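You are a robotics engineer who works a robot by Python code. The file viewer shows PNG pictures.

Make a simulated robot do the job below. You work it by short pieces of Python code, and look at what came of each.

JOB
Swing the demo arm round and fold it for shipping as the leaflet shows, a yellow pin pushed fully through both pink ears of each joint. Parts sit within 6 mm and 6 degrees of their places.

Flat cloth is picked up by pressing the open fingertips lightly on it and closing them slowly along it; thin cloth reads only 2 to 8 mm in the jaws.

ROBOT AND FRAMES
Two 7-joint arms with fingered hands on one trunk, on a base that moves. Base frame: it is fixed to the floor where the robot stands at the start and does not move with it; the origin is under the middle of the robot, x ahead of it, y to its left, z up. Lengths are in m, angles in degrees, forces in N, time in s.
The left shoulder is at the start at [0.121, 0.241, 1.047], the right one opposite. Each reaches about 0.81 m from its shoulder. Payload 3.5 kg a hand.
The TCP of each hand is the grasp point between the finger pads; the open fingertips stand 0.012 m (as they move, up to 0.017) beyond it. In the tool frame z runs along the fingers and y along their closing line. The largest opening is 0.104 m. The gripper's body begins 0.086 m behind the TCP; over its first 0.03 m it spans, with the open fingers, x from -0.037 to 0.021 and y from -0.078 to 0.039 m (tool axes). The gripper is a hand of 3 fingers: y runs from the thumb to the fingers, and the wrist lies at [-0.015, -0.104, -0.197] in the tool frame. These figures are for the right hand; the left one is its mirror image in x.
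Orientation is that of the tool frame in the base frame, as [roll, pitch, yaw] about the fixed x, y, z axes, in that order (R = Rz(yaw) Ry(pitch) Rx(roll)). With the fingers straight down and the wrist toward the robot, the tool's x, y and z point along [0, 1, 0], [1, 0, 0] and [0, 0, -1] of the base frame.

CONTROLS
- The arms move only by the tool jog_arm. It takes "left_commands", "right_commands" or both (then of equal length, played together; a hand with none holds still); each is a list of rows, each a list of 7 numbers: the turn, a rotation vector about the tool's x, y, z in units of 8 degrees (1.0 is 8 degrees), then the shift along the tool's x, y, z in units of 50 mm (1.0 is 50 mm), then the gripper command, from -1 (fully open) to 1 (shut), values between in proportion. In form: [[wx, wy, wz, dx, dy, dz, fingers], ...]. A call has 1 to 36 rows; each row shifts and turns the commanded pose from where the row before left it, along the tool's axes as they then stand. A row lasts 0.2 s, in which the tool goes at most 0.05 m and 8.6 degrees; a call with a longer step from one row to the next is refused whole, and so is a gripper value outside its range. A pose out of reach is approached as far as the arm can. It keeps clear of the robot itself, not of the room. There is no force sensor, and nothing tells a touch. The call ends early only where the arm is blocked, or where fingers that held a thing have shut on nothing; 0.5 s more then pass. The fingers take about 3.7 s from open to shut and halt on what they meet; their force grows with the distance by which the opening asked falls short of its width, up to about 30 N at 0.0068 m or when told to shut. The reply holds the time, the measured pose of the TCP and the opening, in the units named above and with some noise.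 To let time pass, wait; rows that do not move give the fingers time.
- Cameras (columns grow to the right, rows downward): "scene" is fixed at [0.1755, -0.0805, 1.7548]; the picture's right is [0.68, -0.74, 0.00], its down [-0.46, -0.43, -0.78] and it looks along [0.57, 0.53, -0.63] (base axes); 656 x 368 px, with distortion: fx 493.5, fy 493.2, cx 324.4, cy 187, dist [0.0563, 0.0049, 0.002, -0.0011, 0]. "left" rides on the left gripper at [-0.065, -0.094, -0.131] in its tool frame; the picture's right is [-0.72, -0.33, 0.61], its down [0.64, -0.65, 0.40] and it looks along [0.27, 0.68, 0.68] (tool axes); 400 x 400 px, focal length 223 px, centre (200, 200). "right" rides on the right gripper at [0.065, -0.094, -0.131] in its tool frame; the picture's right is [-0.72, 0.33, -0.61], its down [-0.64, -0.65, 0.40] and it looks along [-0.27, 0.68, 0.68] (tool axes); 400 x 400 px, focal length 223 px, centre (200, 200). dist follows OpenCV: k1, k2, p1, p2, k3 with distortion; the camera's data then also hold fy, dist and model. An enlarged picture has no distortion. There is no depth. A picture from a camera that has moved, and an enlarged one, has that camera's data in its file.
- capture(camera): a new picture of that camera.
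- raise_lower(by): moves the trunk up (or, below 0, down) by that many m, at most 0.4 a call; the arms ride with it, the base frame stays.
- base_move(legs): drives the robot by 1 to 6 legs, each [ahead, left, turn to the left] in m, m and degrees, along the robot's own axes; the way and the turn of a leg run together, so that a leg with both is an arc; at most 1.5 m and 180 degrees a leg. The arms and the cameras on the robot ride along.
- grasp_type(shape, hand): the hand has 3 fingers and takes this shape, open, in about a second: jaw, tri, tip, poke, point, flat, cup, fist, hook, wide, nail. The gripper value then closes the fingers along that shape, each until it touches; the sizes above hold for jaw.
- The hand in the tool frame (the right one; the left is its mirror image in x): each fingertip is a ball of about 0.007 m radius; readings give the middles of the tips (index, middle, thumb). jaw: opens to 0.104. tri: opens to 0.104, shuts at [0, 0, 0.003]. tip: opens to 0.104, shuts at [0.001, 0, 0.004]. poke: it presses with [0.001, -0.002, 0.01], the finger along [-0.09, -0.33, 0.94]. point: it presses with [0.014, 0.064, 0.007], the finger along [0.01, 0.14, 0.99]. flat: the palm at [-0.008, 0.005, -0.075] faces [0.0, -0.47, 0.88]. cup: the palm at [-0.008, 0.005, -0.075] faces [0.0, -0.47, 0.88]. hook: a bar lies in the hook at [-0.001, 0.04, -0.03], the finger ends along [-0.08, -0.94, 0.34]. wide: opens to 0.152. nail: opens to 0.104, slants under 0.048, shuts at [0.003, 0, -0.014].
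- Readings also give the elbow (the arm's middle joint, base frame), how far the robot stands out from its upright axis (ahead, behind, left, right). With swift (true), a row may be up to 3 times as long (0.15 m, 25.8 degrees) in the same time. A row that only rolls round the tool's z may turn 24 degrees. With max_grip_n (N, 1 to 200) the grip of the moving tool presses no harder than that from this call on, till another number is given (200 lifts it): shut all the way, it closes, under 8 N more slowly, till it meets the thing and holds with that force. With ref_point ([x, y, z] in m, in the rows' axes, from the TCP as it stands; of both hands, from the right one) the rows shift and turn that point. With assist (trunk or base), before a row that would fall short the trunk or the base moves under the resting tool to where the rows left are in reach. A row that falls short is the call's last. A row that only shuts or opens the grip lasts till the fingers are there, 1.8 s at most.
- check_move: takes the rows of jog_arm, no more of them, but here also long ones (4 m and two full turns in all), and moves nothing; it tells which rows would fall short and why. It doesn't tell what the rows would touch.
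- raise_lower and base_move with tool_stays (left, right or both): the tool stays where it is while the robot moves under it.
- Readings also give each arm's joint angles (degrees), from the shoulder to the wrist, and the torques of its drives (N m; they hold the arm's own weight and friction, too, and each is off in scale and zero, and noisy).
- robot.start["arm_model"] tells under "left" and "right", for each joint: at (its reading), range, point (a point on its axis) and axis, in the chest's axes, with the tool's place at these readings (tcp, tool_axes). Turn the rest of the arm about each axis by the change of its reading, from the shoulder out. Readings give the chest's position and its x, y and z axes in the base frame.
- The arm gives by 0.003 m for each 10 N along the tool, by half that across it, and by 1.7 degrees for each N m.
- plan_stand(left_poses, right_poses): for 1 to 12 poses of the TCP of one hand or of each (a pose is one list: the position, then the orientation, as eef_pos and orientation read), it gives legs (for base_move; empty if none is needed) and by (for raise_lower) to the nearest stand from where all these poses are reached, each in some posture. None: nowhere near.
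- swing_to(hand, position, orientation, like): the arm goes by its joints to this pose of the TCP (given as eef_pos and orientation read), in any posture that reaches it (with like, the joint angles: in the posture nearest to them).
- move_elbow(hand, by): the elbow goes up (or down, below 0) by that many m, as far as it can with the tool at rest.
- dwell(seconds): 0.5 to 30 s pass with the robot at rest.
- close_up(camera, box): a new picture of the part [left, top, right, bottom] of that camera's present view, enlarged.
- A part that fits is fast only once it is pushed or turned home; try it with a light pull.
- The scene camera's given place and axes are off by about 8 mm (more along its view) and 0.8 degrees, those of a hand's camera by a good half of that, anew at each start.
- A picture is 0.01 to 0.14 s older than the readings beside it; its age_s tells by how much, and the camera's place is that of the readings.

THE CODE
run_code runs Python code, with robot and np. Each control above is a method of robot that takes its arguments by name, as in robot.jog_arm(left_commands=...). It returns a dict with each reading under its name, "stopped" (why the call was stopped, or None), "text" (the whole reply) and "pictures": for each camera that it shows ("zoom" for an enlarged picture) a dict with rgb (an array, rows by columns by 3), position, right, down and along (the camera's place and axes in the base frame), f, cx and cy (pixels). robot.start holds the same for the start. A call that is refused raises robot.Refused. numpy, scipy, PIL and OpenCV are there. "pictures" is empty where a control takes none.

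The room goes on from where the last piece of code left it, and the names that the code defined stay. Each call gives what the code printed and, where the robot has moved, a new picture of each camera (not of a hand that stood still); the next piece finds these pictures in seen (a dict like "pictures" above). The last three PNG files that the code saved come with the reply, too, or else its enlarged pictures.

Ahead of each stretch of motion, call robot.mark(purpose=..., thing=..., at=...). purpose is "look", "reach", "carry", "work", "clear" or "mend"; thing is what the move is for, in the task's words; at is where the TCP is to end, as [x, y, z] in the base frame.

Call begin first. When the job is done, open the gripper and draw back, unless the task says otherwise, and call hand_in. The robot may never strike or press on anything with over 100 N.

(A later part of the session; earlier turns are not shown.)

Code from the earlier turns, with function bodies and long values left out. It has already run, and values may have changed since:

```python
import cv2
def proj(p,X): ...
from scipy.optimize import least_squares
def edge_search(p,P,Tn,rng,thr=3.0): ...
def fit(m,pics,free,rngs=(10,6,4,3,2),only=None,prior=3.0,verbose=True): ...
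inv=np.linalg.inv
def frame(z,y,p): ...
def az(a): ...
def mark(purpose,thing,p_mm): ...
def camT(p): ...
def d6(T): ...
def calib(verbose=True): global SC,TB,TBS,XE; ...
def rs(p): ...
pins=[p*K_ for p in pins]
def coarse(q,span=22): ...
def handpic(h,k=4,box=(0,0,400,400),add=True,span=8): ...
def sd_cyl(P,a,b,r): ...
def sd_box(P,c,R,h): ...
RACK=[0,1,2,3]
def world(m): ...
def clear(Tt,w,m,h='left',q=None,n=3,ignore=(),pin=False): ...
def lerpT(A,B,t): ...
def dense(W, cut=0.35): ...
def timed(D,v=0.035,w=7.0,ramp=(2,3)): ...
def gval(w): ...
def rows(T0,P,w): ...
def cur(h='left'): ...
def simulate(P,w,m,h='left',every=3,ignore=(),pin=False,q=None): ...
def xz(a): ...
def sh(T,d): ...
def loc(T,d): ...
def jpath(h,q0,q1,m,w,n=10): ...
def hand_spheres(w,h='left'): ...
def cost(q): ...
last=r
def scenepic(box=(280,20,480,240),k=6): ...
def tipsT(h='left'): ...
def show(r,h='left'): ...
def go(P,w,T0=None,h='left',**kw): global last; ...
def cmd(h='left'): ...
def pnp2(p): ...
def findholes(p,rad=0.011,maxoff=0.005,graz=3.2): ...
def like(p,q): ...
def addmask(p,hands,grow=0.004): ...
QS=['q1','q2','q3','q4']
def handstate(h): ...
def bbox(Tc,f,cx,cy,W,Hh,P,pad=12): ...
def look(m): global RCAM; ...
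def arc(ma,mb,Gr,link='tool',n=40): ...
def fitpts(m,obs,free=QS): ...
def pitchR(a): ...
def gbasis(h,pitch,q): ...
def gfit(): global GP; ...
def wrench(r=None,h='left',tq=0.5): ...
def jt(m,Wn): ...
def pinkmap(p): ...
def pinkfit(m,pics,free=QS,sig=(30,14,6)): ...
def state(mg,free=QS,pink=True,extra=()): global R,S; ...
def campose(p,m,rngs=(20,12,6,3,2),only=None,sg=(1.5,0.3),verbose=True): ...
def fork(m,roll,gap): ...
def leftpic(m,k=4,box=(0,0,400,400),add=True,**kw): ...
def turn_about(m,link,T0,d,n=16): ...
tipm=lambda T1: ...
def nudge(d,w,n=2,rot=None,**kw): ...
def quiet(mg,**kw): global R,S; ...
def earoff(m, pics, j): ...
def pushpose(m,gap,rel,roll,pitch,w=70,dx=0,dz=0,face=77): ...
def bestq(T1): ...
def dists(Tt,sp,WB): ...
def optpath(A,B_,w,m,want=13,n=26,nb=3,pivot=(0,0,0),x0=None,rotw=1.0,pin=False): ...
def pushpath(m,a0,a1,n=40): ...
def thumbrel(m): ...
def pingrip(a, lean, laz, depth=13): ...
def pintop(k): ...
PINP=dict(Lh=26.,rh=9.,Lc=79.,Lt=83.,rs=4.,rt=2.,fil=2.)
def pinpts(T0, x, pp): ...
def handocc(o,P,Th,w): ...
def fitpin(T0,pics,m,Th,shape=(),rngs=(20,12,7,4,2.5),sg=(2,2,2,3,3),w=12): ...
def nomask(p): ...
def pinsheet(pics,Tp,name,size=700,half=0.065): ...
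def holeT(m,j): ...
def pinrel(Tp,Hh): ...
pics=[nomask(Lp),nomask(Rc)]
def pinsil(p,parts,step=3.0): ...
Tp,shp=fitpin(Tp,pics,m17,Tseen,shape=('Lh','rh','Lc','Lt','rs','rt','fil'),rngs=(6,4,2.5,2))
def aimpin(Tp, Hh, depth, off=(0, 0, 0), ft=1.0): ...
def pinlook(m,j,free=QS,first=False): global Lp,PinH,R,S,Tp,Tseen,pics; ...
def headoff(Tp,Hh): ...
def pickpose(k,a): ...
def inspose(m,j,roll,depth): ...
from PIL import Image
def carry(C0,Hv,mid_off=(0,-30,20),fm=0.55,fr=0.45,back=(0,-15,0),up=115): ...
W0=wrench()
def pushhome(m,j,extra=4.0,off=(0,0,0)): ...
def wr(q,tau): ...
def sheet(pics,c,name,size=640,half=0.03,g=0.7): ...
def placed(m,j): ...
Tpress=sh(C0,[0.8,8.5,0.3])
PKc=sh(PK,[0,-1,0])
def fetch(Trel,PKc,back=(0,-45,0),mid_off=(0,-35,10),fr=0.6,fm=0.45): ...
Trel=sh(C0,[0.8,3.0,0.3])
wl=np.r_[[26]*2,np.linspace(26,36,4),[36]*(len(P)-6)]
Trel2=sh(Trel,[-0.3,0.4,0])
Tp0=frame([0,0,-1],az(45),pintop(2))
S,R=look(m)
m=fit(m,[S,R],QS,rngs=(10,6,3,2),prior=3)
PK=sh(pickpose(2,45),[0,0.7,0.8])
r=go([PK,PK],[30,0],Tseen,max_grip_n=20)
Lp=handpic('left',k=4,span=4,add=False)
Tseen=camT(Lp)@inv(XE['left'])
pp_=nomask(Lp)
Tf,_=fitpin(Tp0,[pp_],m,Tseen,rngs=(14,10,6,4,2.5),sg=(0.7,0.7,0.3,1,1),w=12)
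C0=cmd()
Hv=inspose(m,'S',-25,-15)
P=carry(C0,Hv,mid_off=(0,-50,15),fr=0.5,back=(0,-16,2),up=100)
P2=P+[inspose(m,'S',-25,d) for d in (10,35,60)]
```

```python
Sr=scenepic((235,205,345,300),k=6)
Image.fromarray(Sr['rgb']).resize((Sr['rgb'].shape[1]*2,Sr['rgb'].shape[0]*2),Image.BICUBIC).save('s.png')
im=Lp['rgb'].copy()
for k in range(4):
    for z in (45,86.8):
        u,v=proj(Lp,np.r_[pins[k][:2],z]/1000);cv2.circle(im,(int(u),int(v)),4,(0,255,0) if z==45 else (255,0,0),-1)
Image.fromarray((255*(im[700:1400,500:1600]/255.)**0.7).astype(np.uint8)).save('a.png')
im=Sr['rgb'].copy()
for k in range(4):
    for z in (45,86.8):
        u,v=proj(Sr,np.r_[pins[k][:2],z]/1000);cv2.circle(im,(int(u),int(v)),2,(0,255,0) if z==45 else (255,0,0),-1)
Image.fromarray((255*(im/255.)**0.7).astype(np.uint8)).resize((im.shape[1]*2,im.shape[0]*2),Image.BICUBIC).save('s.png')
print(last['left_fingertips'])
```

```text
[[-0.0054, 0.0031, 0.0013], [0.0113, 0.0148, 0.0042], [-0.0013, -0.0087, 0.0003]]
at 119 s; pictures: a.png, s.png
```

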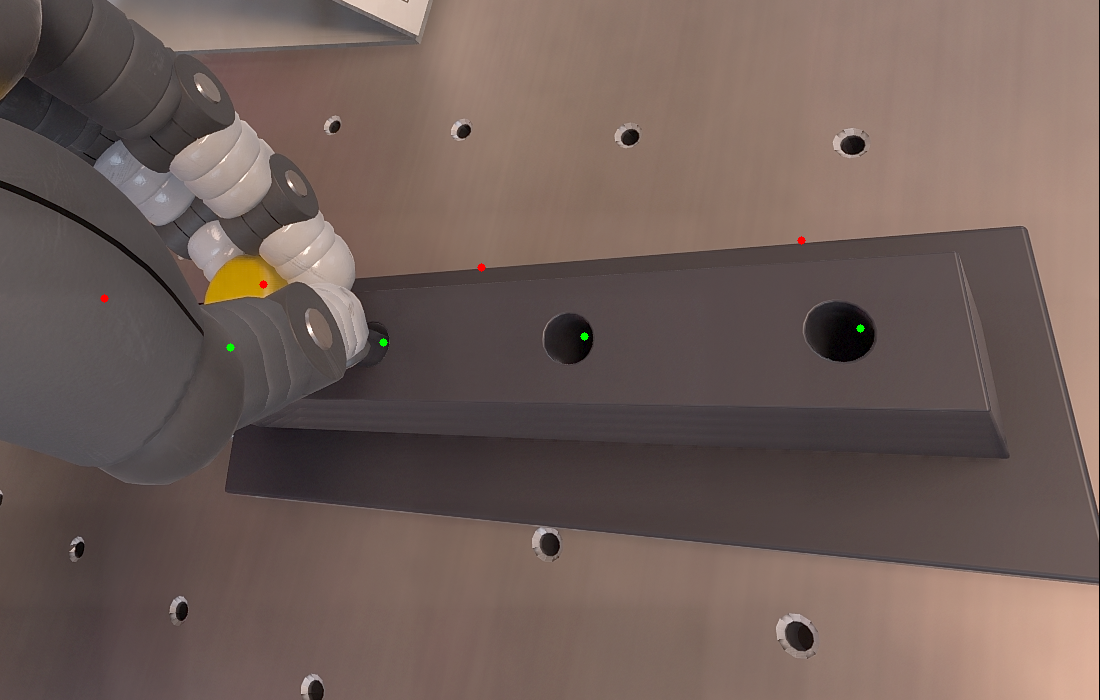

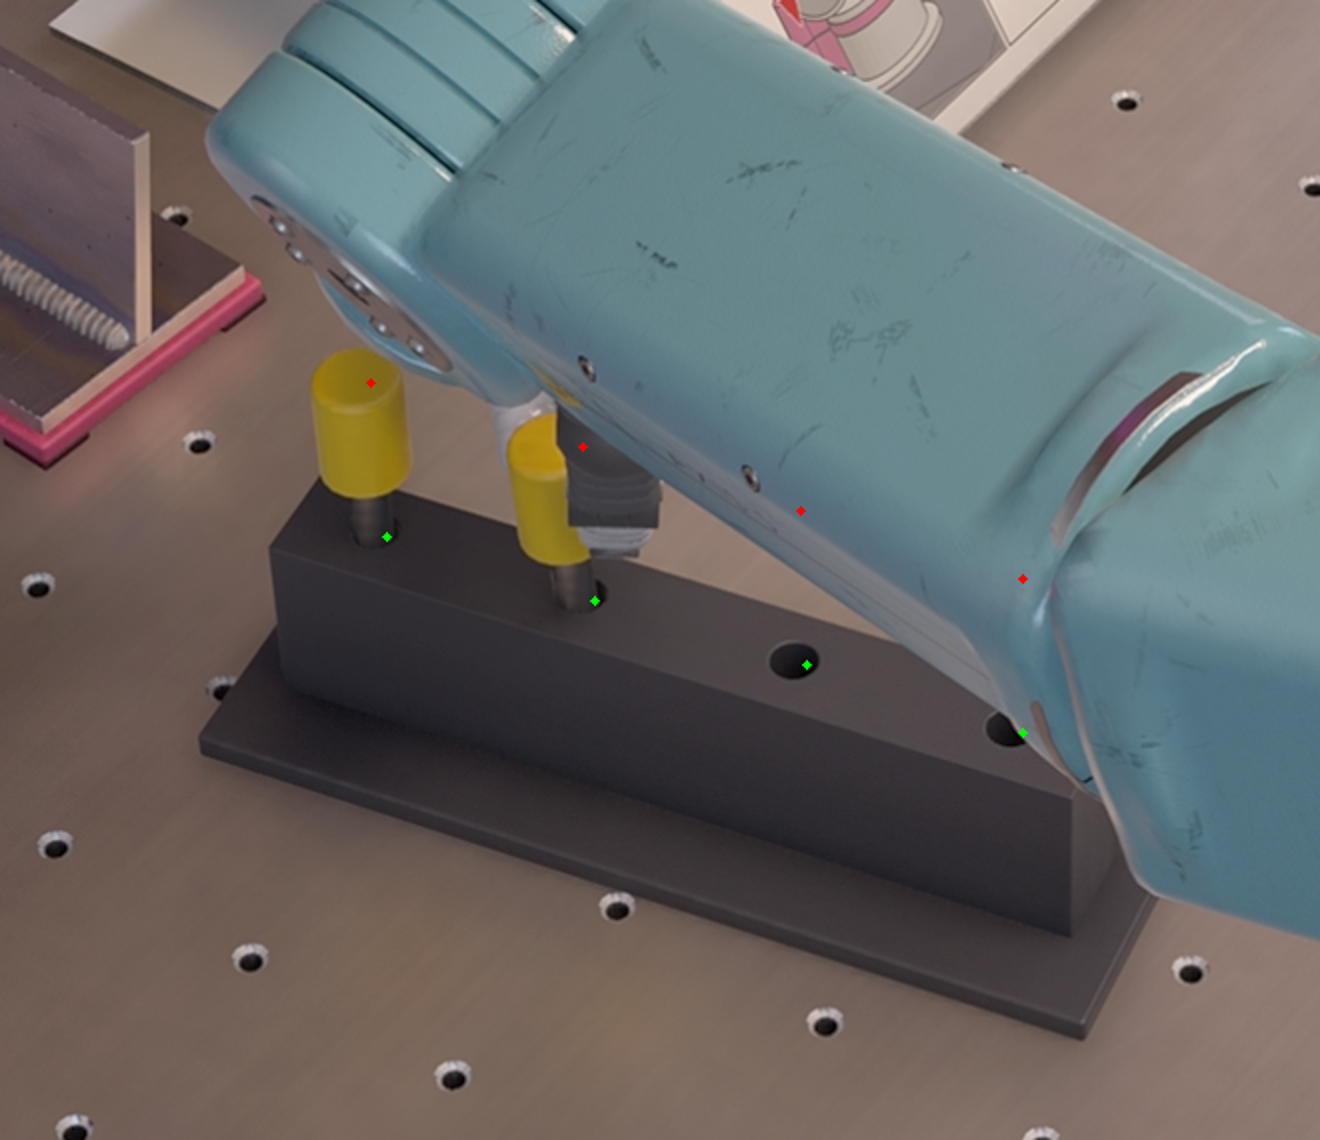

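```python
RACK.append(2);RACK.sort()
mark('mend','yellow pin',cmd()[:3,3]*1000)
r=go([cmd()],[30],cmd())
Lp=handpic('left',k=4,span=4,add=False); Tseen=camT(Lp)@inv(XE['left'])
Sr=scenepic((235,205,345,300),k=6)
pp_=nomask(Lp)
Tg=frame([0.02,-0.04,-1],az(45),pintop(2)+[-2,5,0])
Tf,_=fitpin(Tg,[pp_],m,Tseen,rngs=(16,10,6,4,2.5),sg=(2,2,0.05,1,1),w=30)
print((Tf[:3,3]*1000).round(2),pintop(2),Tf[:3,2].round(3));print((inv(Tseen)@Tf).round(4))
ps_=dict(Sr);ps_['pinpts']=pinsil(ps_,pinpts(Tf,np.zeros(5),PINP)[0])[2]
pinsheet([pp_,ps_],loc(Tf,[0,0,-35]),'a.png',size=640,half=0.03)
```

```text
t 120.4 stopped None {"left joints allow a turn about the tool's z of": [20.0, -10.0]} w 0.0283 tips [[-0.006, 0.0214, 0.0043], [0.0108, 0.0221, 0.0036], [-0.0006, -0.0236, 0.0028]]
 q [40.3, 74.0, -45.7, 58.6, 109.8, -44.7, -41.5] tau [7.74, 10.08, 5.31, 0.57, 0.33, 0.38, 0.02] elbow [0.034 0.043 0.343] chest z 1.2937
 tcp [179.4 372.5  78.9] off cmd (table) [-0.6 -0.8  0.3] [-0.03  0.35 -0.02]
locate (7.1239423751831055, 0.0, 0, 0) 30 0.16 [0.1582 0.2586 0.2094]
pinfit [ 3.36 -0.22 -0.   -0.1  -2.89] [83] 0.21
[174.34 382.04  86.66] [178.8701 374.8169  86.8   ] [ 0.057 -0.074 -0.996]
[[ 0.9978  0.0017 -0.0662  0.01  ]
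 [-0.0047  0.9989 -0.0456  0.0032]
 [ 0.066   0.0458  0.9968 -0.0078]
 [ 0.      0.      0.      1.    ]]
at 120 s; pictures: scene, left, a.png
```

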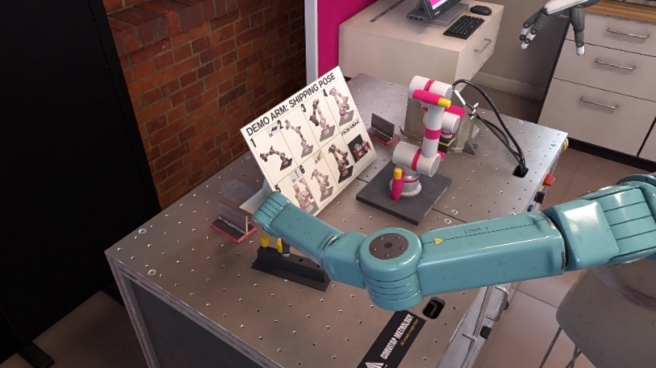

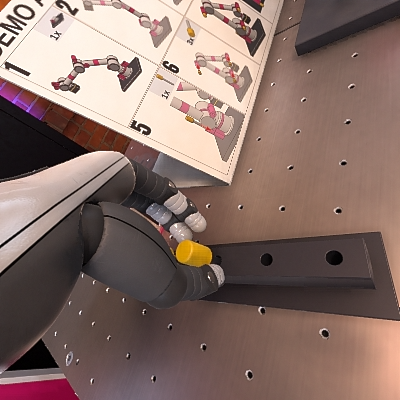

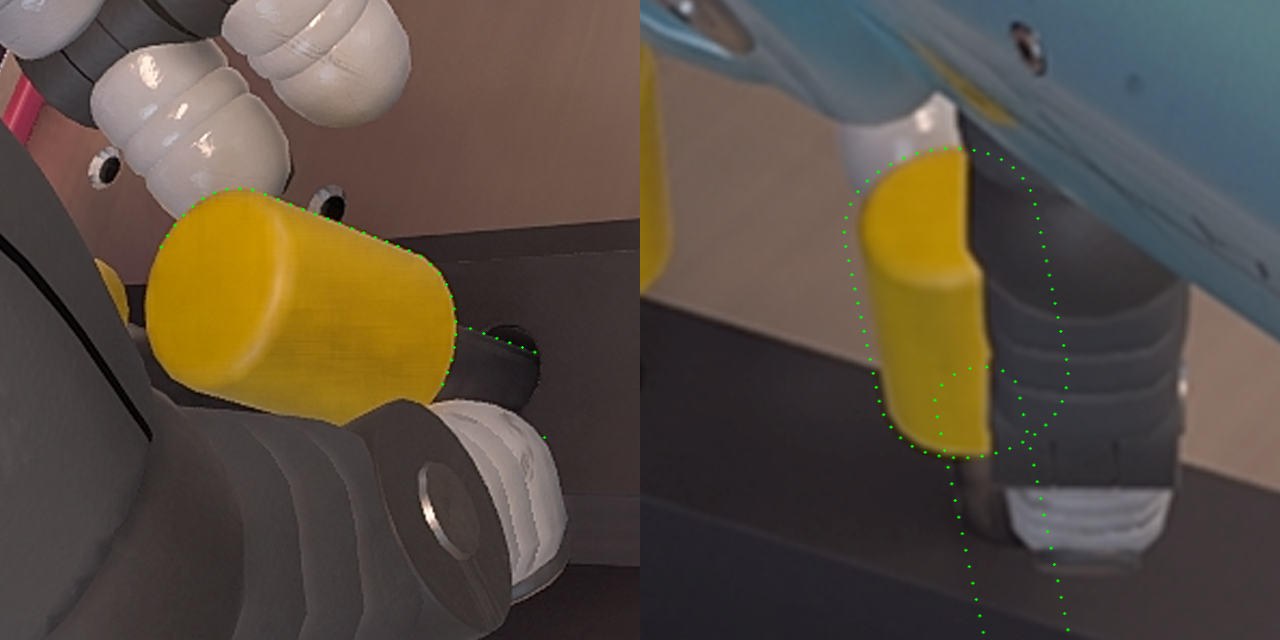

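```python
ps_=nomask(Sr)
def holefit(p,xy,z=45,r=5.0):
    x=np.array(xy,float);a=np.linspace(0,2*np.pi,60,endpoint=False)
    for rng in (25,12,5,3):
        P=np.c_[x[0]+r*np.cos(a),x[1]+r*np.sin(a),np.full(60,z)]/1000;Tn=np.c_[-np.sin(a),np.cos(a),0*a]
        e,n,ok=edge_search(p,P,Tn,rng,thr=2)
        def f(v): return ((proj(p,np.c_[v[0]+v[2]*np.cos(a),v[1]+v[2]*np.sin(a),np.full(60,z)][ok]/1000)-e[ok])*n[ok]).sum(1)
        s=least_squares(f,np.r_[x,r],loss='cauchy',f_scale=max(0.6,rng/5));x=s.x[:2];r=s.x[2]
    return x,r,ok.sum(),np.median(abs(s.fun))
hs=[holefit(pp_,np.array(pins[k][:2])+[-0.8,2.8]) for k in (0,1)];print(hs,[pins[k][:2] for k in (0,1)])
dvec=hs[1][0]-hs[0][0];dvec*=45/np.linalg.norm(dvec);newp=[hs[0][0]+dvec*k for k in range(4)];print(newp)
# scene mask: only the left part of the head is seen
msk=np.zeros(Sr['rgb'].shape[:2],bool);u,v=proj(Sr,Tf[:3,3]);msk[:,:int(u+2)]=True;ps_['mask']=msk
Tf2,_=fitpin(Tf,[pp_,ps_],m,Tseen,rngs=(16,10,6,4),sg=(2,2,1,1,1),w=30)
print((Tf2[:3,3]*1000).round(2),Tf2[:3,2].round(3));g=(Tf2@[0,0,0.0125,1]);print((g*1000).round(1),(inv(Tseen)@g*1000).round(1))
pinsheet([pp_,ps_],loc(Tf2,[0,0,-35]),'a.png',size=640,half=0.03)
```

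```text
[(array([196.8062, 290.5912]), np.float64(4.888002667267153), np.int64(60), np.float64(0.21763105517462228)), (array([187.2156, 334.7262]), np.float64(4.855503191469187), np.int64(60), np.float64(0.12549356250016722))] [array([198.0462, 286.9043]), array([188.4446, 330.8586])]
[array([196.8062, 290.5912]), array([187.2507, 334.565 ]), array([177.6952, 378.5388]), array([168.1397, 422.5125])]
pinfit [-1.32 -1.69 -1.47 -1.94  1.53] [84, 30] 0.16
[173.99 380.03  88.27] [ 0.062 -0.031 -0.998]
[ 174.8  379.6   75.8 1000. ] [   8.3    1.4    3.1 1000. ]
at 120 s; pictures: a.png
```

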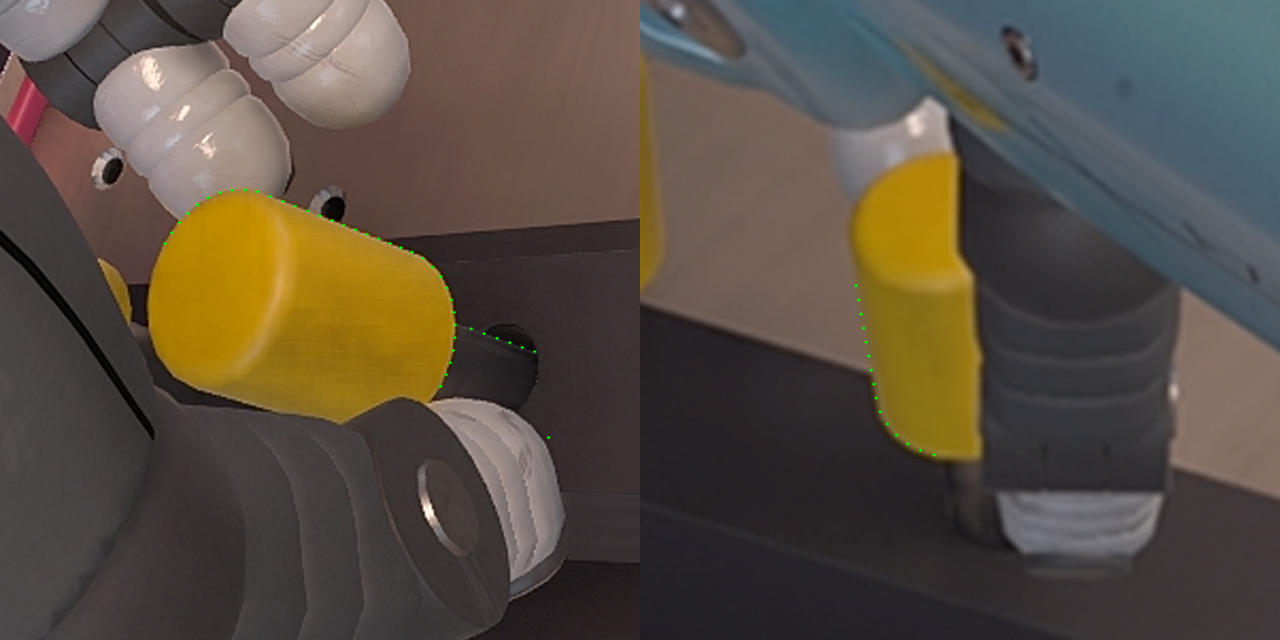

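```python
for k in range(4): pins[k][:2]=newp[k]
print(pintop(3))
PK=loc(Tseen,[7.0,1.7,0])
mark('mend','yellow pin',PK[:3,3]*1000)
r=go([lerpT(Tseen,PK,0.7),PK,PK,PK],[24,24,24,0],Tseen,max_grip_n=6)
Lp=handpic('left',k=4,span=4,add=False); Tseen=camT(Lp)@inv(XE['left'])
print('seen - wanted',((Tseen[:3,3]-PK[:3,3])*1000).round(2),d6(inv(PK)@Tseen))
pp_=nomask(Lp)
Tf,_=fitpin(Tf2,[pp_],m,Tseen,rngs=(14,10,6,4,2.5),sg=(0.7,0.7,0.3,1,1),w=12)
print((inv(Tseen)@Tf).round(4),(Tf[:3,3]*1000).round(2),Tf[:3,2].round(3))
pinsheet([pp_],loc(Tf,[0,0,-35]),'a.png',size=640,half=0.03);print(wrench().round(2))
```

```text
[168.1397 422.5125  86.8   ]
t 122.8 stopped None {"left joints allow a turn about the tool's z of": [20.0, -10.0]} w 0.0105 tips [[-0.0059, 0.0128, 0.0039], [0.0112, 0.0094, 0.0037], [-0.0003, -0.0141, 0.0033]]
 q [42.0, 72.1, -45.2, 54.7, 109.4, -46.6, -43.8] tau [8.13, 9.87, 5.25, 0.62, 0.35, 0.34, 0.04] elbow [0.043 0.047 0.333] chest z 1.2937
 tcp [175.6 379.1  77.3] off cmd (table) [-0.2  0.1 -1.6] [ 0.09 -0.05  0.03]
locate (6.854353427886963, 0.0, 0, 0) 30 0.17 [0.1548 0.2656 0.208 ]
seen - wanted [ 0.4   0.72 -1.26] [ 0.26  0.75  1.28  0.01 -0.01  0.  ]
pinfit [-1.3   1.25  0.05  1.06  1.01] [99] 0.17
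[[ 0.9998  0.003  -0.0217  0.0002]
 [-0.0037  0.9995 -0.0302  0.0003]
 [ 0.0216  0.0303  0.9993 -0.0107]
 [ 0.      0.      0.      1.    ]] [175.79 379.99  88.33] [ 0.036 -0.032 -0.999]
[-0.74  1.37 -1.18 -0.09 -0.75 -0.43]
at 123 s; pictures: scene, left, a.png
```

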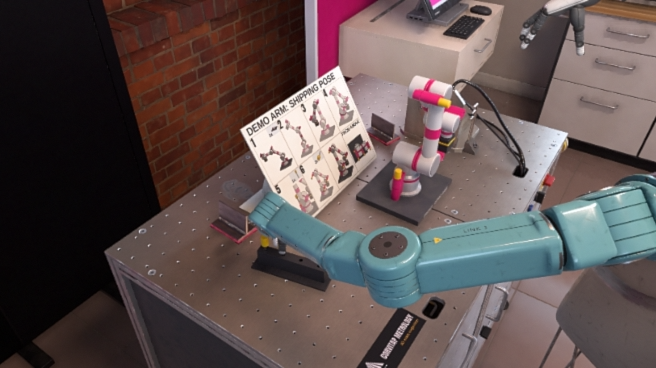

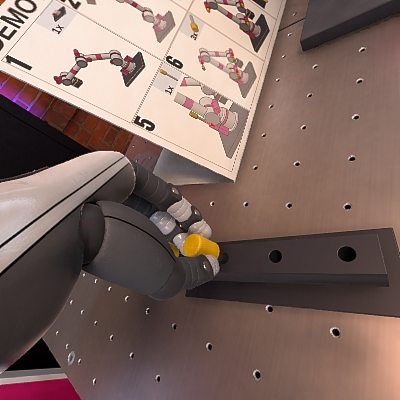

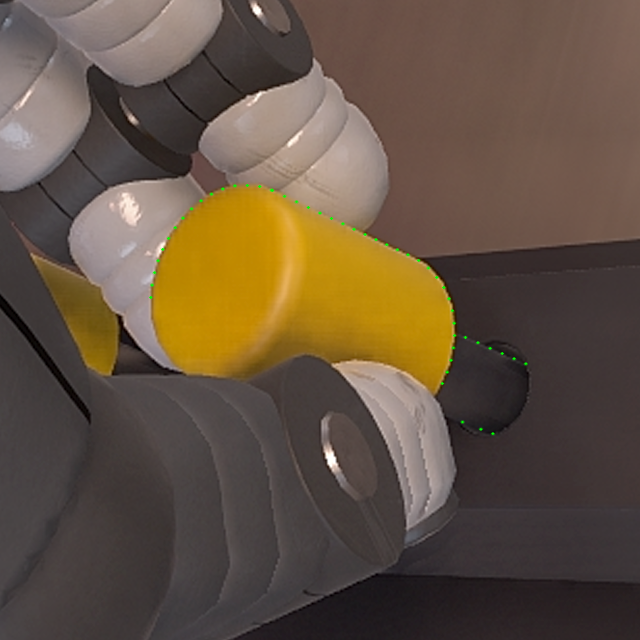

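```python
RACK.remove(2);C0=cmd()
PinG=inv(Tseen)@Tf
def inspose2(m,j,roll,depth,Pin):
    Hh=holeT(m,j);return frame(Hh[:3,2],xz(roll),Hh[:3,3]*1000+Hh[:3,2]*(depth-PINP['Lt']))@inv(Pin)
Hv=inspose2(m,'S',-25,-17,PinG)
P=carry(C0,Hv,mid_off=(0,-80,15),fr=0.5,back=(0,-26,2),up=100);print(len(P))
q=simulate(P,10,m,every=1,pin=True)
P2=P+[inspose2(m,'S',-25,d,PinG) for d in (10,35,60)]
print(robot.check_move(left_commands=rows(C0,P2,0))['text'])
mark('carry','yellow pin',Hv[:3,3]*1000)
r=go(P[:1],0,C0,max_grip_n=20)
```

```text
24
0 [176. 379.  85.] [ 42  73 -45  56 109 -47 -43] e0.0 el [0.04 0.05 0.34] [(-18.0, 'rack', 'PIN'), (8.4, 'pin3', 'middle2')]
1 [176. 379.  98.] [ 43  74 -45  57 108 -48 -41] e0.0 el [0.04 0.04 0.35] [(-17.5, 'rack', 'PIN'), (13.9, 'pin3', 'middletip')]
2 [176. 379. 114.] [ 44  76 -45  59 107 -49 -39] e0.0 el [0.03 0.04 0.35] [(-5.0, 'rack', 'PIN'), (23.5, 'pin3', 'middletip')]
3 [176. 379. 131.] [ 46  77 -44  61 106 -51 -37] e0.0 el [0.03 0.04 0.36] [(12.0, 'rack', 'PIN'), (31.5, 'pin3', 'PIN')]
4 [177. 378. 150.] [ 47  78 -44  63 105 -53 -35] e0.0 el [0.02 0.04 0.37] [(30.8, 'rack', 'PIN'), (32.9, 'pin3', 'PIN')]
5 [200. 357. 170.] [ 45  85 -45  78 100 -47 -26] e0.0 el [0.01 0.03 0.39] [(51.2, 'rack', 'PIN'), (57.3, 'pin3', 'PIN')]
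6 [227. 331. 175.] [ 43  89 -46  91  91 -41 -15] e0.0 el [-0.01  0.02  0.4 ] [(60.6, 'rack', 'PIN'), (87.9, 'pin3', 'PIN')]
7 [255. 305. 175.] [ 42  91 -47 103  76 -39  -2] e0.0 el [-0.01  0.01  0.41] [(70.8, 'rack', 'PIN'), (102.7, 'table', 'PIN')]
8 [283. 278. 173.] [ 41  91 -48 113  61 -41  10] e0.0 el [-0.01  0.01  0.41] [(84.0, 'rack', 'PIN'), (103.0, 'table', 'PIN')]
9 [311. 252. 172.] [ 41  88 -48 121  48 -47  18] e0.0 el [-0.    0.02  0.4 ] [(100.4, 'rack', 'PIN'), (103.9, 'table', 'PIN')]
10 [339. 227. 170.] [ 41  83 -49 128  37 -56  22] e0.0 el [0.01 0.03 0.38] [(105.1, 'table', 'PIN'), (123.0, 'rack', 'PIN')]
11 [368. 203. 168.] [ 41  76 -50 133  27 -66  22] e0.0 el [0.03 0.04 0.35] [(106.5, 'table', 'PIN'), (148.4, 'eE0', 'middle1')]
12 [399. 180. 165.] [ 42  67 -53 136  18 -76  18] e0.0 el [0.06 0.05 0.31] [(108.3, 'table', 'PIN'), (129.8, 'pinE', 'middle1')]
13 [429. 160. 162.] [ 43  58 -58 137  10 -84  13] e0.0 el [0.1  0.06 0.28] [(110.2, 'table', 'PIN'), (110.4, 'hS1', 'middle1')]
14 [459. 143. 158.] [ 45  50 -64 135   1 -90   8] e0.0 el [0.13 0.06 0.26] [(93.4, 'hS1', 'middle1'), (102.1, 'tU', 'middle1')]
15 [487. 129. 154.] [ 46  43 -69 132  -6 -93   3] e0.0 el [0.17 0.06 0.24] [(82.5, 'hS1', 'middle2'), (94.6, 'pinB', 'PIN')]
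16 [515. 118. 150.] [ 48  37 -74 128 -11 -94  -1] e0.0 el [0.2  0.05 0.23] [(59.4, 'hS1', 'PIN'), (79.0, 'tU', 'PIN')]
17 [543. 110. 145.] [ 49  32 -78 123 -16 -93  -5] e0.0 el [0.22 0.05 0.23] [(34.3, 'hS1', 'PIN'), (55.6, 'tU', 'PIN')]
18 [570. 104. 140.] [ 50  28 -82 118 -19 -92  -9] e0.0 el [0.25 0.04 0.22] [(22.1, 'hS1', 'PIN'), (37.8, 'tU', 'PIN')]
19 [597.  97. 135.] [ 52  24 -85 112 -22 -90 -13] e0.0 el [0.27 0.04 0.22] [(26.7, 'hS1', 'PIN'), (29.4, 'weS1', 'PIN')]
20 [618.  94. 131.] [ 53  21 -87 107 -24 -88 -15] e0.0 el [0.28 0.03 0.22] [(29.2, 'hS1', 'PIN'), (31.7, 'weS1', 'PIN')]
21 [634.  95. 128.] [ 53  18 -89 103 -25 -86 -17] e0.0 el [0.3  0.03 0.22] [(29.2, 'hS1', 'PIN'), (30.7, 'eS1', 'PIN')]
22 [643. 104. 125.] [ 54  18 -89 100 -25 -83 -18] e0.0 el [0.3  0.03 0.22] [(21.8, 'eS1', 'PIN'), (21.9, 'weS1', 'PIN')]
23 [643. 112. 125.] [ 54  19 -89 100 -25 -82 -18] e0.0 el [0.3  0.03 0.22] [(14.2, 'eS1', 'PIN'), (14.4, 'weS1', 'PIN')]
every row is in reach
left fingertips at the last pose, as now bent (base frame): [[1.193, 0.411, 0.993], [1.198, 0.412, 1.011], [1.171, 0.408, 1.011]]
t 123.5 stopped None {"left joints allow a turn about the tool's z of": [20.0, -20.0]} w 0.0086 tips [[-0.0051, 0.0127, 0.0047], [0.0101, 0.0098, 0.0024], [0.0008, -0.0126, 0.003]]
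 q [42.1, 73.0, -45.1, 55.9, 109.2, -46.9, -42.8] tau [8.58, 10.24, 5.49, 0.37, 0.38, 0.35, 0.0] elbow [0.037 0.046 0.339] chest z 1.2937
 tcp [175.6 378.8  84.9] off cmd (table) [-0.2 -0.2  0. ] [ 0.09 -0.05  0.03]
at 124 s; pictures: scene, left
```

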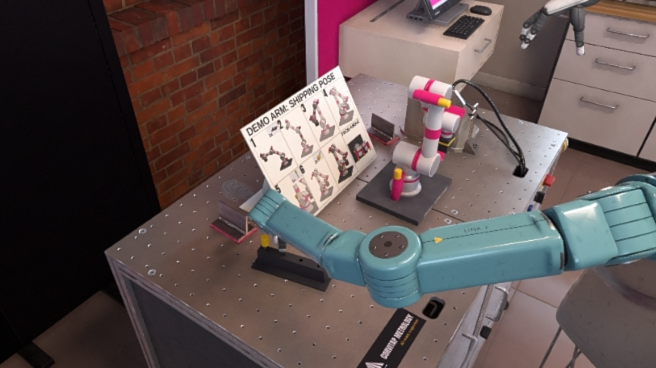

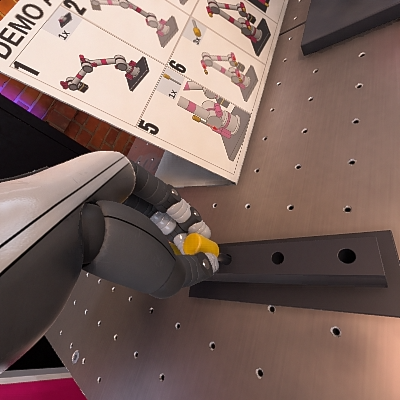

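```python
Lp=handpic('left',k=4,span=4,add=False); Tseen=camT(Lp)@inv(XE['left'])
pp_=nomask(Lp)
Tf,_=fitpin(Tseen@PinG,[pp_],m,Tseen,rngs=(14,10,6,4,2.5),sg=(0.7,0.7,0.3,1,1),w=12)
print((inv(Tseen)@Tf).round(4),(Tf[:3,3]*1000).round(2),Tf[:3,2].round(3))
pinsheet([pp_],loc(Tf,[0,0,-35]),'a.png',size=640,half=0.03);print(wrench().round(2))
print([holefit(pp_,np.array(pins[k][:2])) for k in (0,1)])
```

```text
locate (6.846527576446533, 0.0, 0, 2) 29 0.13 [0.1544 0.2647 0.2148]
pinfit [-0.32  0.75 -0.01  0.35  1.52] [108] 0.22
[[ 1.      0.003   0.0048 -0.0001]
 [-0.0028  0.9993 -0.0363  0.0011]
 [-0.0049  0.0363  0.9993 -0.0107]
 [ 0.      0.      0.      1.    ]] [176.13 379.41  95.07] [ 0.014 -0.018 -1.   ]
[-1.41  2.34 -0.51 -0.3  -0.86 -0.62]
[(array([196.8146, 290.5322]), np.float64(4.905928827063368), np.int64(60), np.float64(0.2402167410550513)), (array([187.2412, 334.7067]), np.float64(4.855899838692557), np.int64(60), np.float64(0.21258743628955676))]
at 124 s; pictures: a.png
```

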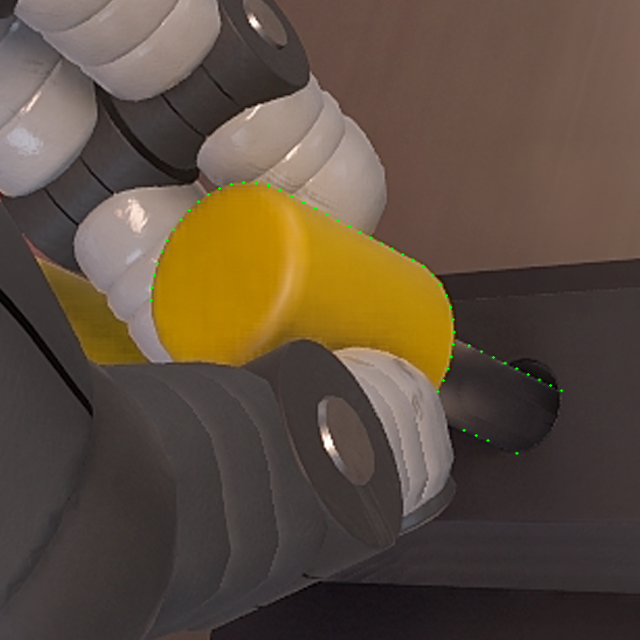

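```python
PinH=inv(Tseen)@Tf
P1=[sh(p_,[1,-0.5,0]) for p_ in P[1:5]]+P[5:]
r=go(P1+[P1[-1]],0,cmd())
print(wrench().round(2))
m=pinlook(m,'S',first=True)
print({k:round(float(m[k]),2) for k in QS}); print(PinH.round(4));print(earoff(m,pics[:2],'S'))
```

```text
t 128.5 stopped None {"left joints allow a turn about the tool's z of": [120.0, -110.0]} w 0.008 tips [[-0.0061, 0.0131, 0.0042], [0.0119, 0.0093, 0.0029], [-0.0001, -0.0118, 0.003]]
 q [56.6, 19.0, -92.3, 99.8, -23.8, -82.7, -14.8] tau [11.88, -0.67, 5.34, 2.85, -0.86, 0.0, 0.0] elbow [0.297 0.038 0.234] chest z 1.2938
 tcp [642.7 109.5 123.2] off cmd (table) [-0.2 -2.1 -1.6] [-0.05 -0.31 -0.33]
[-0.06  1.46  1.91 -0.65  0.32 -0.2 ]
{'q1': 179.97, 'q2': 90.18, 'q3': 140.18, 'q4': 39.74} n 872 med 0.25
campose [0.15 0.22 0.85 0.04 0.03 0.11] 167 0.25
seen - reading (tool) [0.18 0.48 0.73 0.02 0.04 0.11]
pinfit [ 0.5   0.54  0.45  0.26 -0.42] [252, 166, 115] 0.25
pin moved in hand [ 0.5   0.54  0.45  0.26 -0.42  0.  ]
tip - hole mouth (table mm) [  1.84 -17.97  -0.22] depth -17.97 tilt [ 0.24 -0.01  1.26] head gap 74.41
{'q1': 179.97, 'q2': 90.18, 'q3': 140.18, 'q4': 39.74}
[[ 1.      0.003  -0.0026  0.0004]
 [-0.0031  0.9992 -0.0408  0.0016]
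 [ 0.0024  0.0408  0.9992 -0.0102]
 [ 0.      0.      0.      1.    ]]
[90.23, 90.33]
at 129 s; pictures: scene, left, a.png
```

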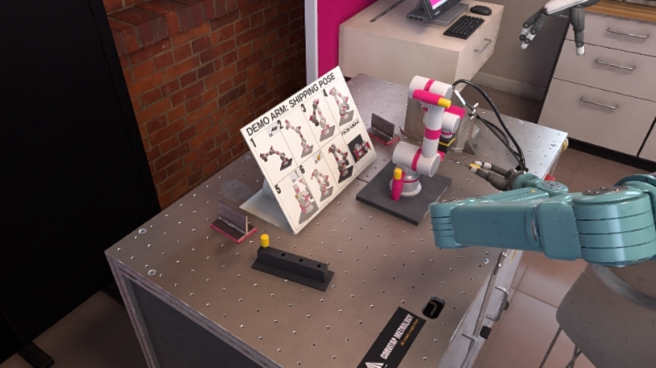

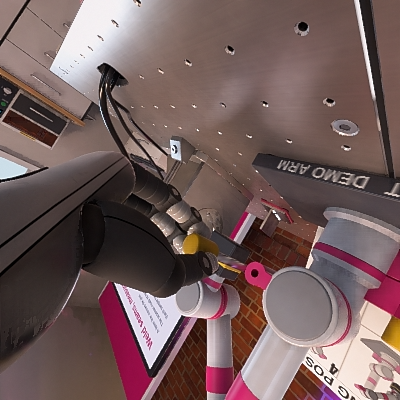

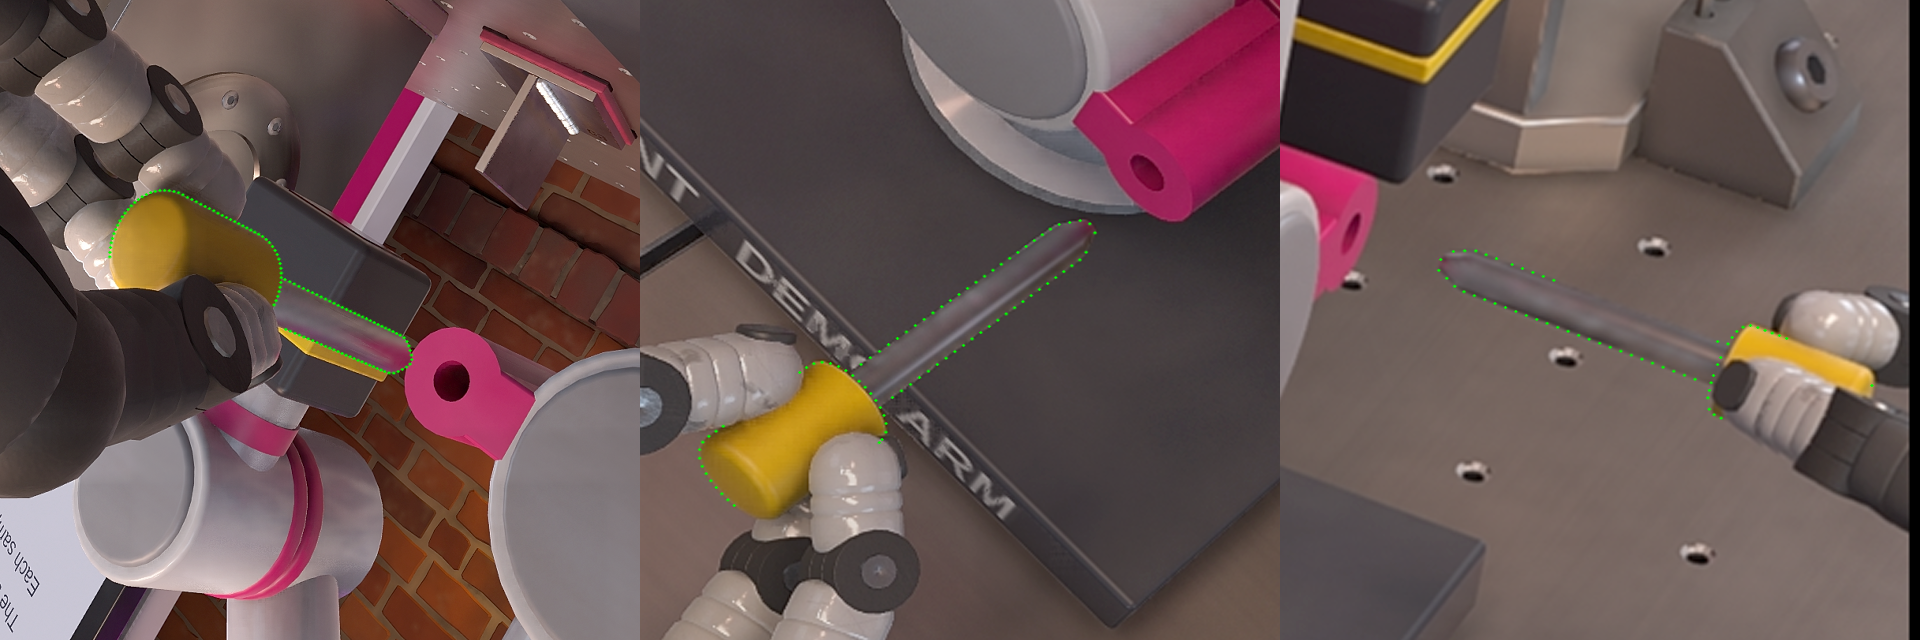

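```python
Hh=holeT(m,'S');W0=wrench();C0=cmd()
P=[aimpin(Tp,Hh,d) @C0 for d in (-14,-8,-3,1,5,10,14)]
mark('work','yellow pin',P[-1][:3,3]*1000)
r=go(P,0,C0)
print((wrench()-W0).round(2))
m=pinlook(m,'S');print({k:round(float(m[k]),2) for k in QS},headoff(Tp,holeT(m,'S')).round(2))
```

```text
t 130.3 stopped None {"left joints allow a turn about the tool's z of": [120.0, -120.0]} w 0.0078 tips [[-0.0061, 0.0131, 0.0042], [0.0119, 0.0093, 0.0029], [-0.0001, -0.0118, 0.003]]
 q [58.1, 21.6, -90.1, 98.1, -21.0, -77.9, -14.7] tau [12.54, -0.01, 5.68, 2.33, -0.97, -0.09, -0.11] elbow [0.29  0.048 0.243] chest z 1.2938
 tcp [640.7 143.  127.6] off cmd (table) [-0.7 -0.6  1. ] [-0.09 -0.48 -0.07]
[ 0.5   0.66 -0.08  0.12  0.07  0.09]
{'q1': 179.97, 'q2': 90.19, 'q3': 140.19, 'q4': 39.75} n 860 med 0.26
campose [ 0.47 -1.15  1.29  0.02 -0.04  0.16] 137 0.3
seen - reading (tool) [-0.6   1.6   0.55 -0.    0.13  0.1 ]
pinfit [ 0.28 -0.21 -0.16 -0.44 -1.09] [201, 127, 108] 0.28
pin moved in hand [ 0.28 -0.21 -0.16 -0.44 -1.09  0.  ]
tip - hole mouth (table mm) [-0.14 15.16  0.12] depth 15.16 tilt [-0.25 -0.01 -1.15] head gap 41.28
{'q1': 179.97, 'q2': 90.19, 'q3': 140.19, 'q4': 39.75} [ 0.14 -0.    1.47]
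at 130 s; pictures: scene, left, a.png
```

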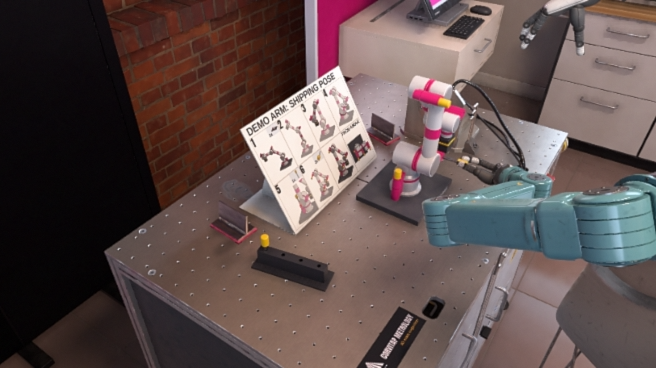

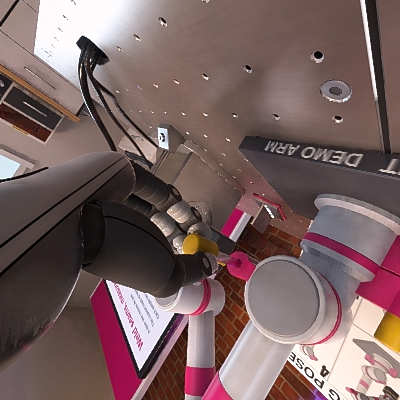

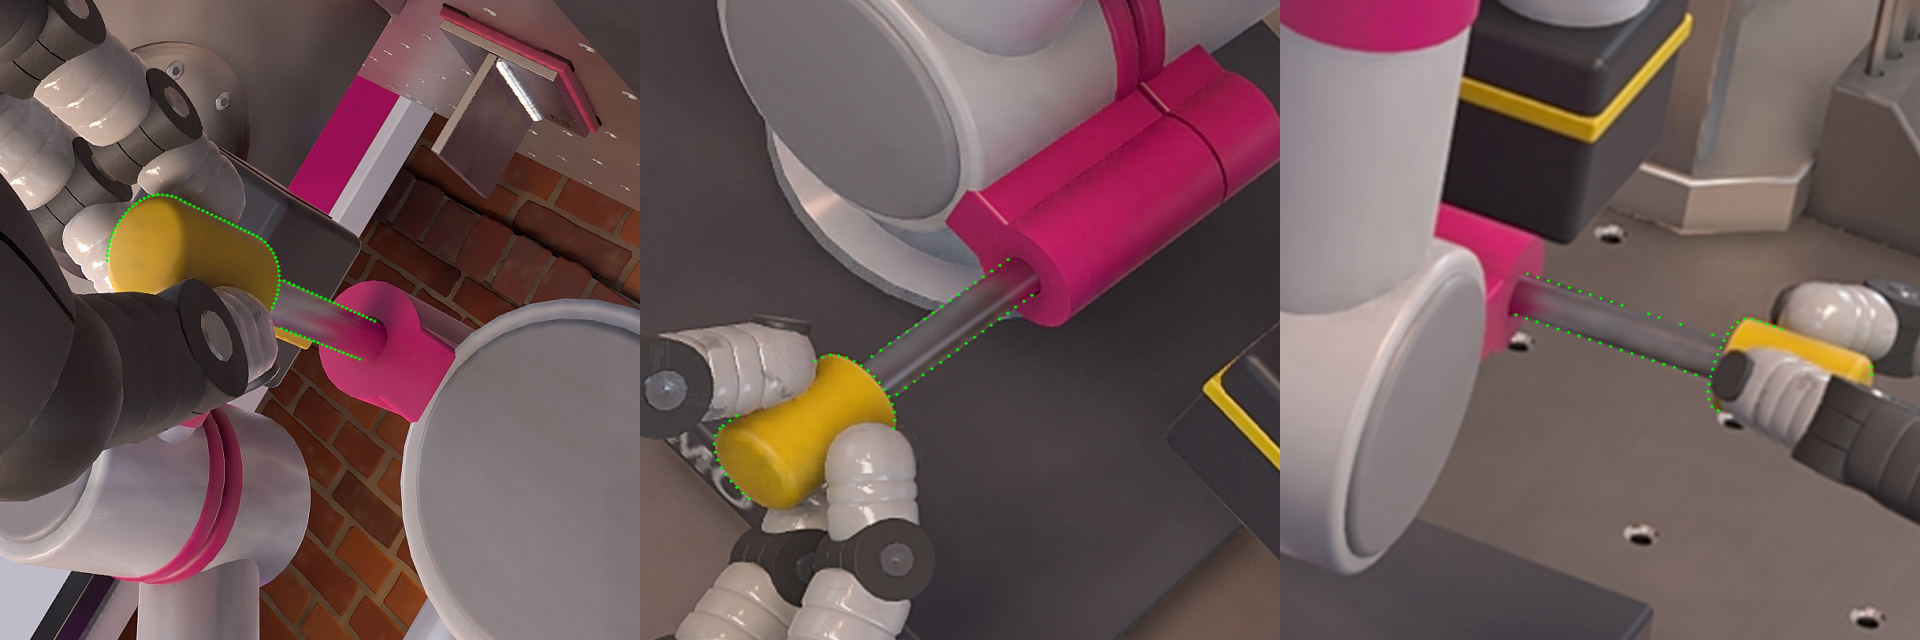

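```python
r=pushhome(m,'S',extra=6.0)
print((wrench()-W0).round(2))
m=pinlook(m,'S');print({k:round(float(m[k]),2) for k in QS},headoff(Tp,holeT(m,'S')).round(2))
```

```text
t 132.3 stopped None {"left joints allow a turn about the tool's z of": [110.0, -110.0]} w 0.0076 tips [[-0.0061, 0.0131, 0.0042], [0.0119, 0.0093, 0.0029], [-0.0001, -0.0118, 0.003]]
 q [59.7, 24.1, -88.5, 93.3, -19.4, -70.1, -14.1] tau [15.84, 2.49, 7.68, 0.87, -1.6, -0.64, -0.14] elbow [0.283 0.059 0.25 ] chest z 1.2934
 tcp [642.3 187.1 126.3] off cmd (table) [ 1.  -3.7  0.9] [-0.09 -0.38 -0.27]
[ 0.29  5.63  2.88 -0.08  0.04  0.03]
{'q1': 179.96, 'q2': 90.19, 'q3': 140.22, 'q4': 39.69} n 793 med 0.25
campose [ 0.17 -1.01 -0.56 -0.03 -0.02 -0.01] 88 0.22
seen - reading (tool) [-0.83  0.18 -0.7   0.    0.02 -0.03]
pinfit [-0.32  0.28 -0.19  0.8   0.78] [93, 33, 15] 0.06
pin moved in hand [-0.32  0.28 -0.19  0.8   0.78  0.  ]
tip - hole mouth (table mm) [-0.25 57.91  0.2 ] depth 57.91 tilt [-0.51 -0.   -0.22] head gap -1.45
{'q1': 179.96, 'q2': 90.19, 'q3': 140.22, 'q4': 39.69} [ 0.31 -0.    0.46]
at 132 s; pictures: scene, left, a.png
```

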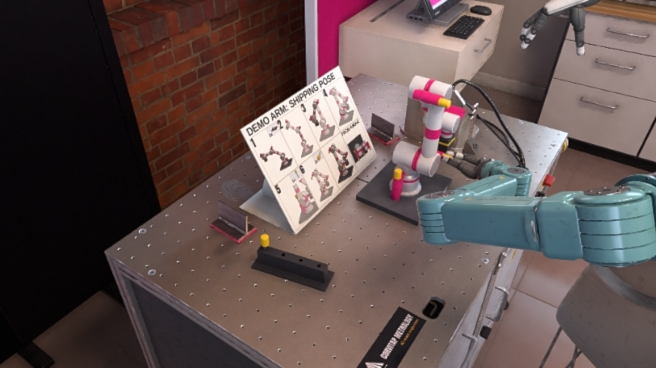

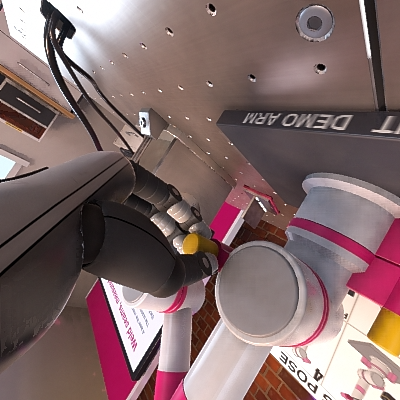

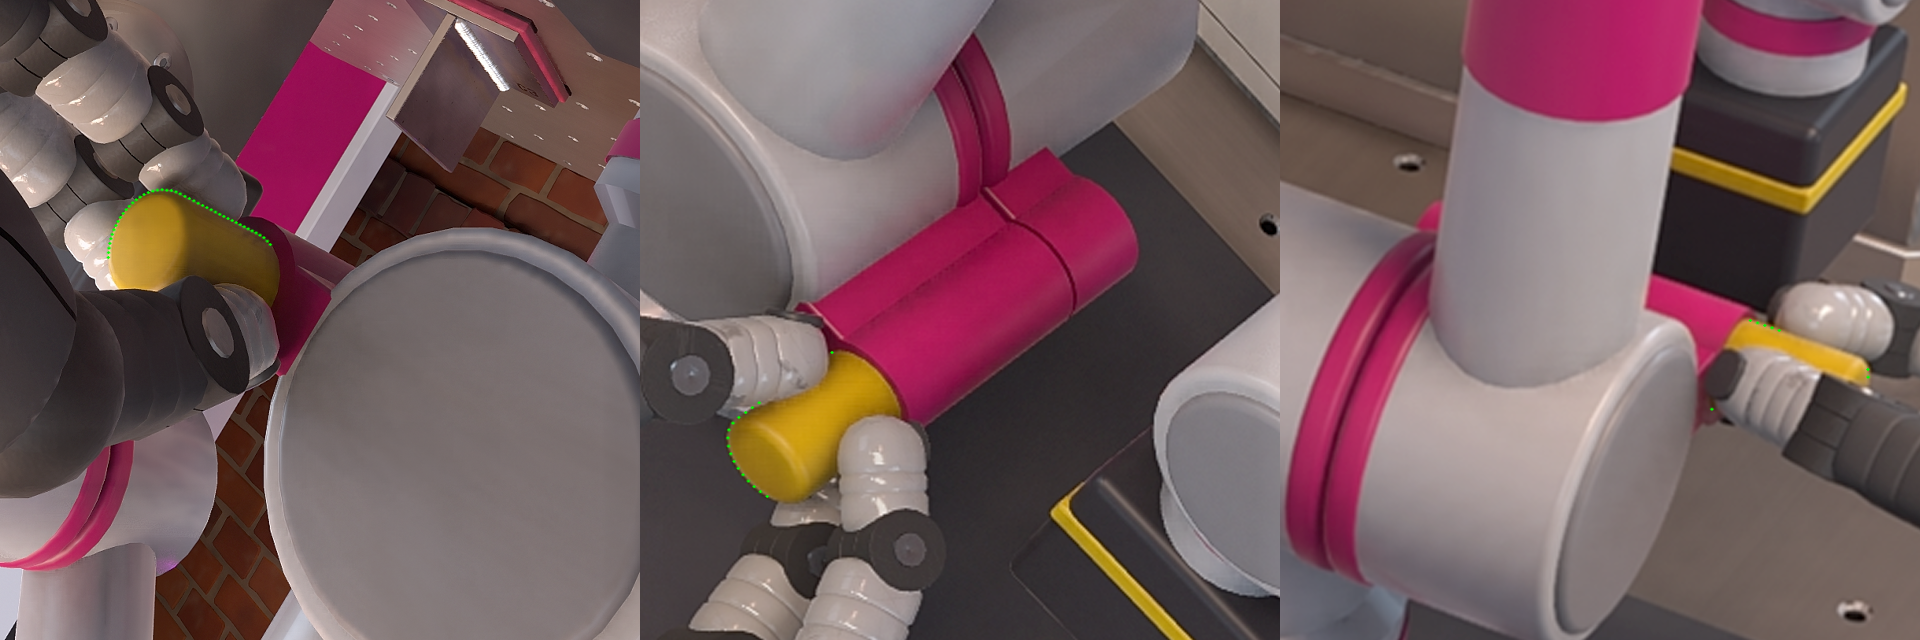

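```python
Tneutral=sh(cmd(),[0,-3.1,-0.4]);C0=cmd()
mark('work','yellow pin',Tneutral[:3,3]*1000)
r=go([sh(Tneutral,[0,d,0]) for d in (6,8.5,10)],0,C0)
print((wrench()-W0).round(2))
m=pinlook(m,'S')
r=go([sh(Tneutral,[0,d,0]) for d in (5,0,-2,-3)],0,cmd())
print((wrench()-W0).round(2))
m=pinlook(m,'S');print({k:round(float(m[k]),2) for k in QS},headoff(Tp,holeT(m,'S')).round(2))
```

```text
t 133.2 stopped None {"left joints allow a turn about the tool's z of": [110.0, -100.0]} w 0.0076 tips [[-0.0062, 0.0119, 0.0044], [0.0119, 0.0093, 0.0029], [0.0013, -0.0122, 0.0031]]
 q [59.6, 24.2, -88.4, 92.8, -19.6, -69.1, -13.8] tau [14.93, 6.34, 7.79, -2.16, -1.3, -1.49, -0.11] elbow [0.283 0.059 0.25 ] chest z 1.2929
 tcp [643.6 186.8 124.8] off cmd (table) [  2.3 -10.9  -0.2] [-0.01 -0.58 -0.69]
[-0.94 12.35 -1.27  0.25 -0.14 -0.01]
{'q1': 180.99, 'q2': 90.2, 'q3': 140.23, 'q4': 39.7} n 795 med 0.26
campose [ 0.09  0.7   0.28  0.01  0.11 -0.05] 84 0.25
seen - reading (tool) [ 0.19 -0.4   0.73  0.05 -0.11  0.01]
pinfit [ 0.47  0.37 -0.34  0.81 -0.28] [92, 34, 13] 0.18
pin moved in hand [ 0.47  0.37 -0.34  0.81 -0.28 -0.  ]
tip - hole mouth (table mm) [-0.65 57.87  0.23] depth 57.87 tilt [-0.01 -0.   -0.15] head gap -1.42
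t 134.3 stopped None {"left joints allow a turn about the tool's z of": [110.0, -110.0]} w 0.0076 tips [[-0.0062, 0.0132, 0.0035], [0.0112, 0.0096, 0.0044], [0.0013, -0.0122, 0.0031]]
 q [60.3, 24.0, -89.8, 93.5, -19.3, -70.9, -13.2] tau [12.15, 0.19, 5.56, 2.55, -1.0, -0.61, -0.06] elbow [0.282 0.059 0.254] chest z 1.2934
 tcp [641.6 183.5 124.2] off cmd (table) [ 0.3 -1.2 -0.8] [-0.01 -0.38 -0.19]
[-2.27 -2.97  0.43  0.37 -0.05  0.4 ]
{'q1': 180.83, 'q2': 90.19, 'q3': 140.25, 'q4': 39.72} n 812 med 0.27
campose [ 0.43  1.25  1.29 -0.03 -0.05  0.01] 98 0.23
seen - reading (tool) [ 0.99 -0.1   1.57 -0.01  0.05 -0.03]
pinfit [-0.    0.02  0.8  -1.1  -0.07] [118, 61, 40] 0.24
pin moved in hand [-0.    0.02  0.8  -1.1  -0.07  0.  ]
tip - hole mouth (table mm) [-0.88 56.31 -0.41] depth 56.32 tilt [ 0.4   0.   -0.56] head gap 0.13
{'q1': 180.83, 'q2': 90.19, 'q3': 140.25, 'q4': 39.72} [-0.54 -0.01  0.24]
at 134 s; pictures: scene, a.png
```

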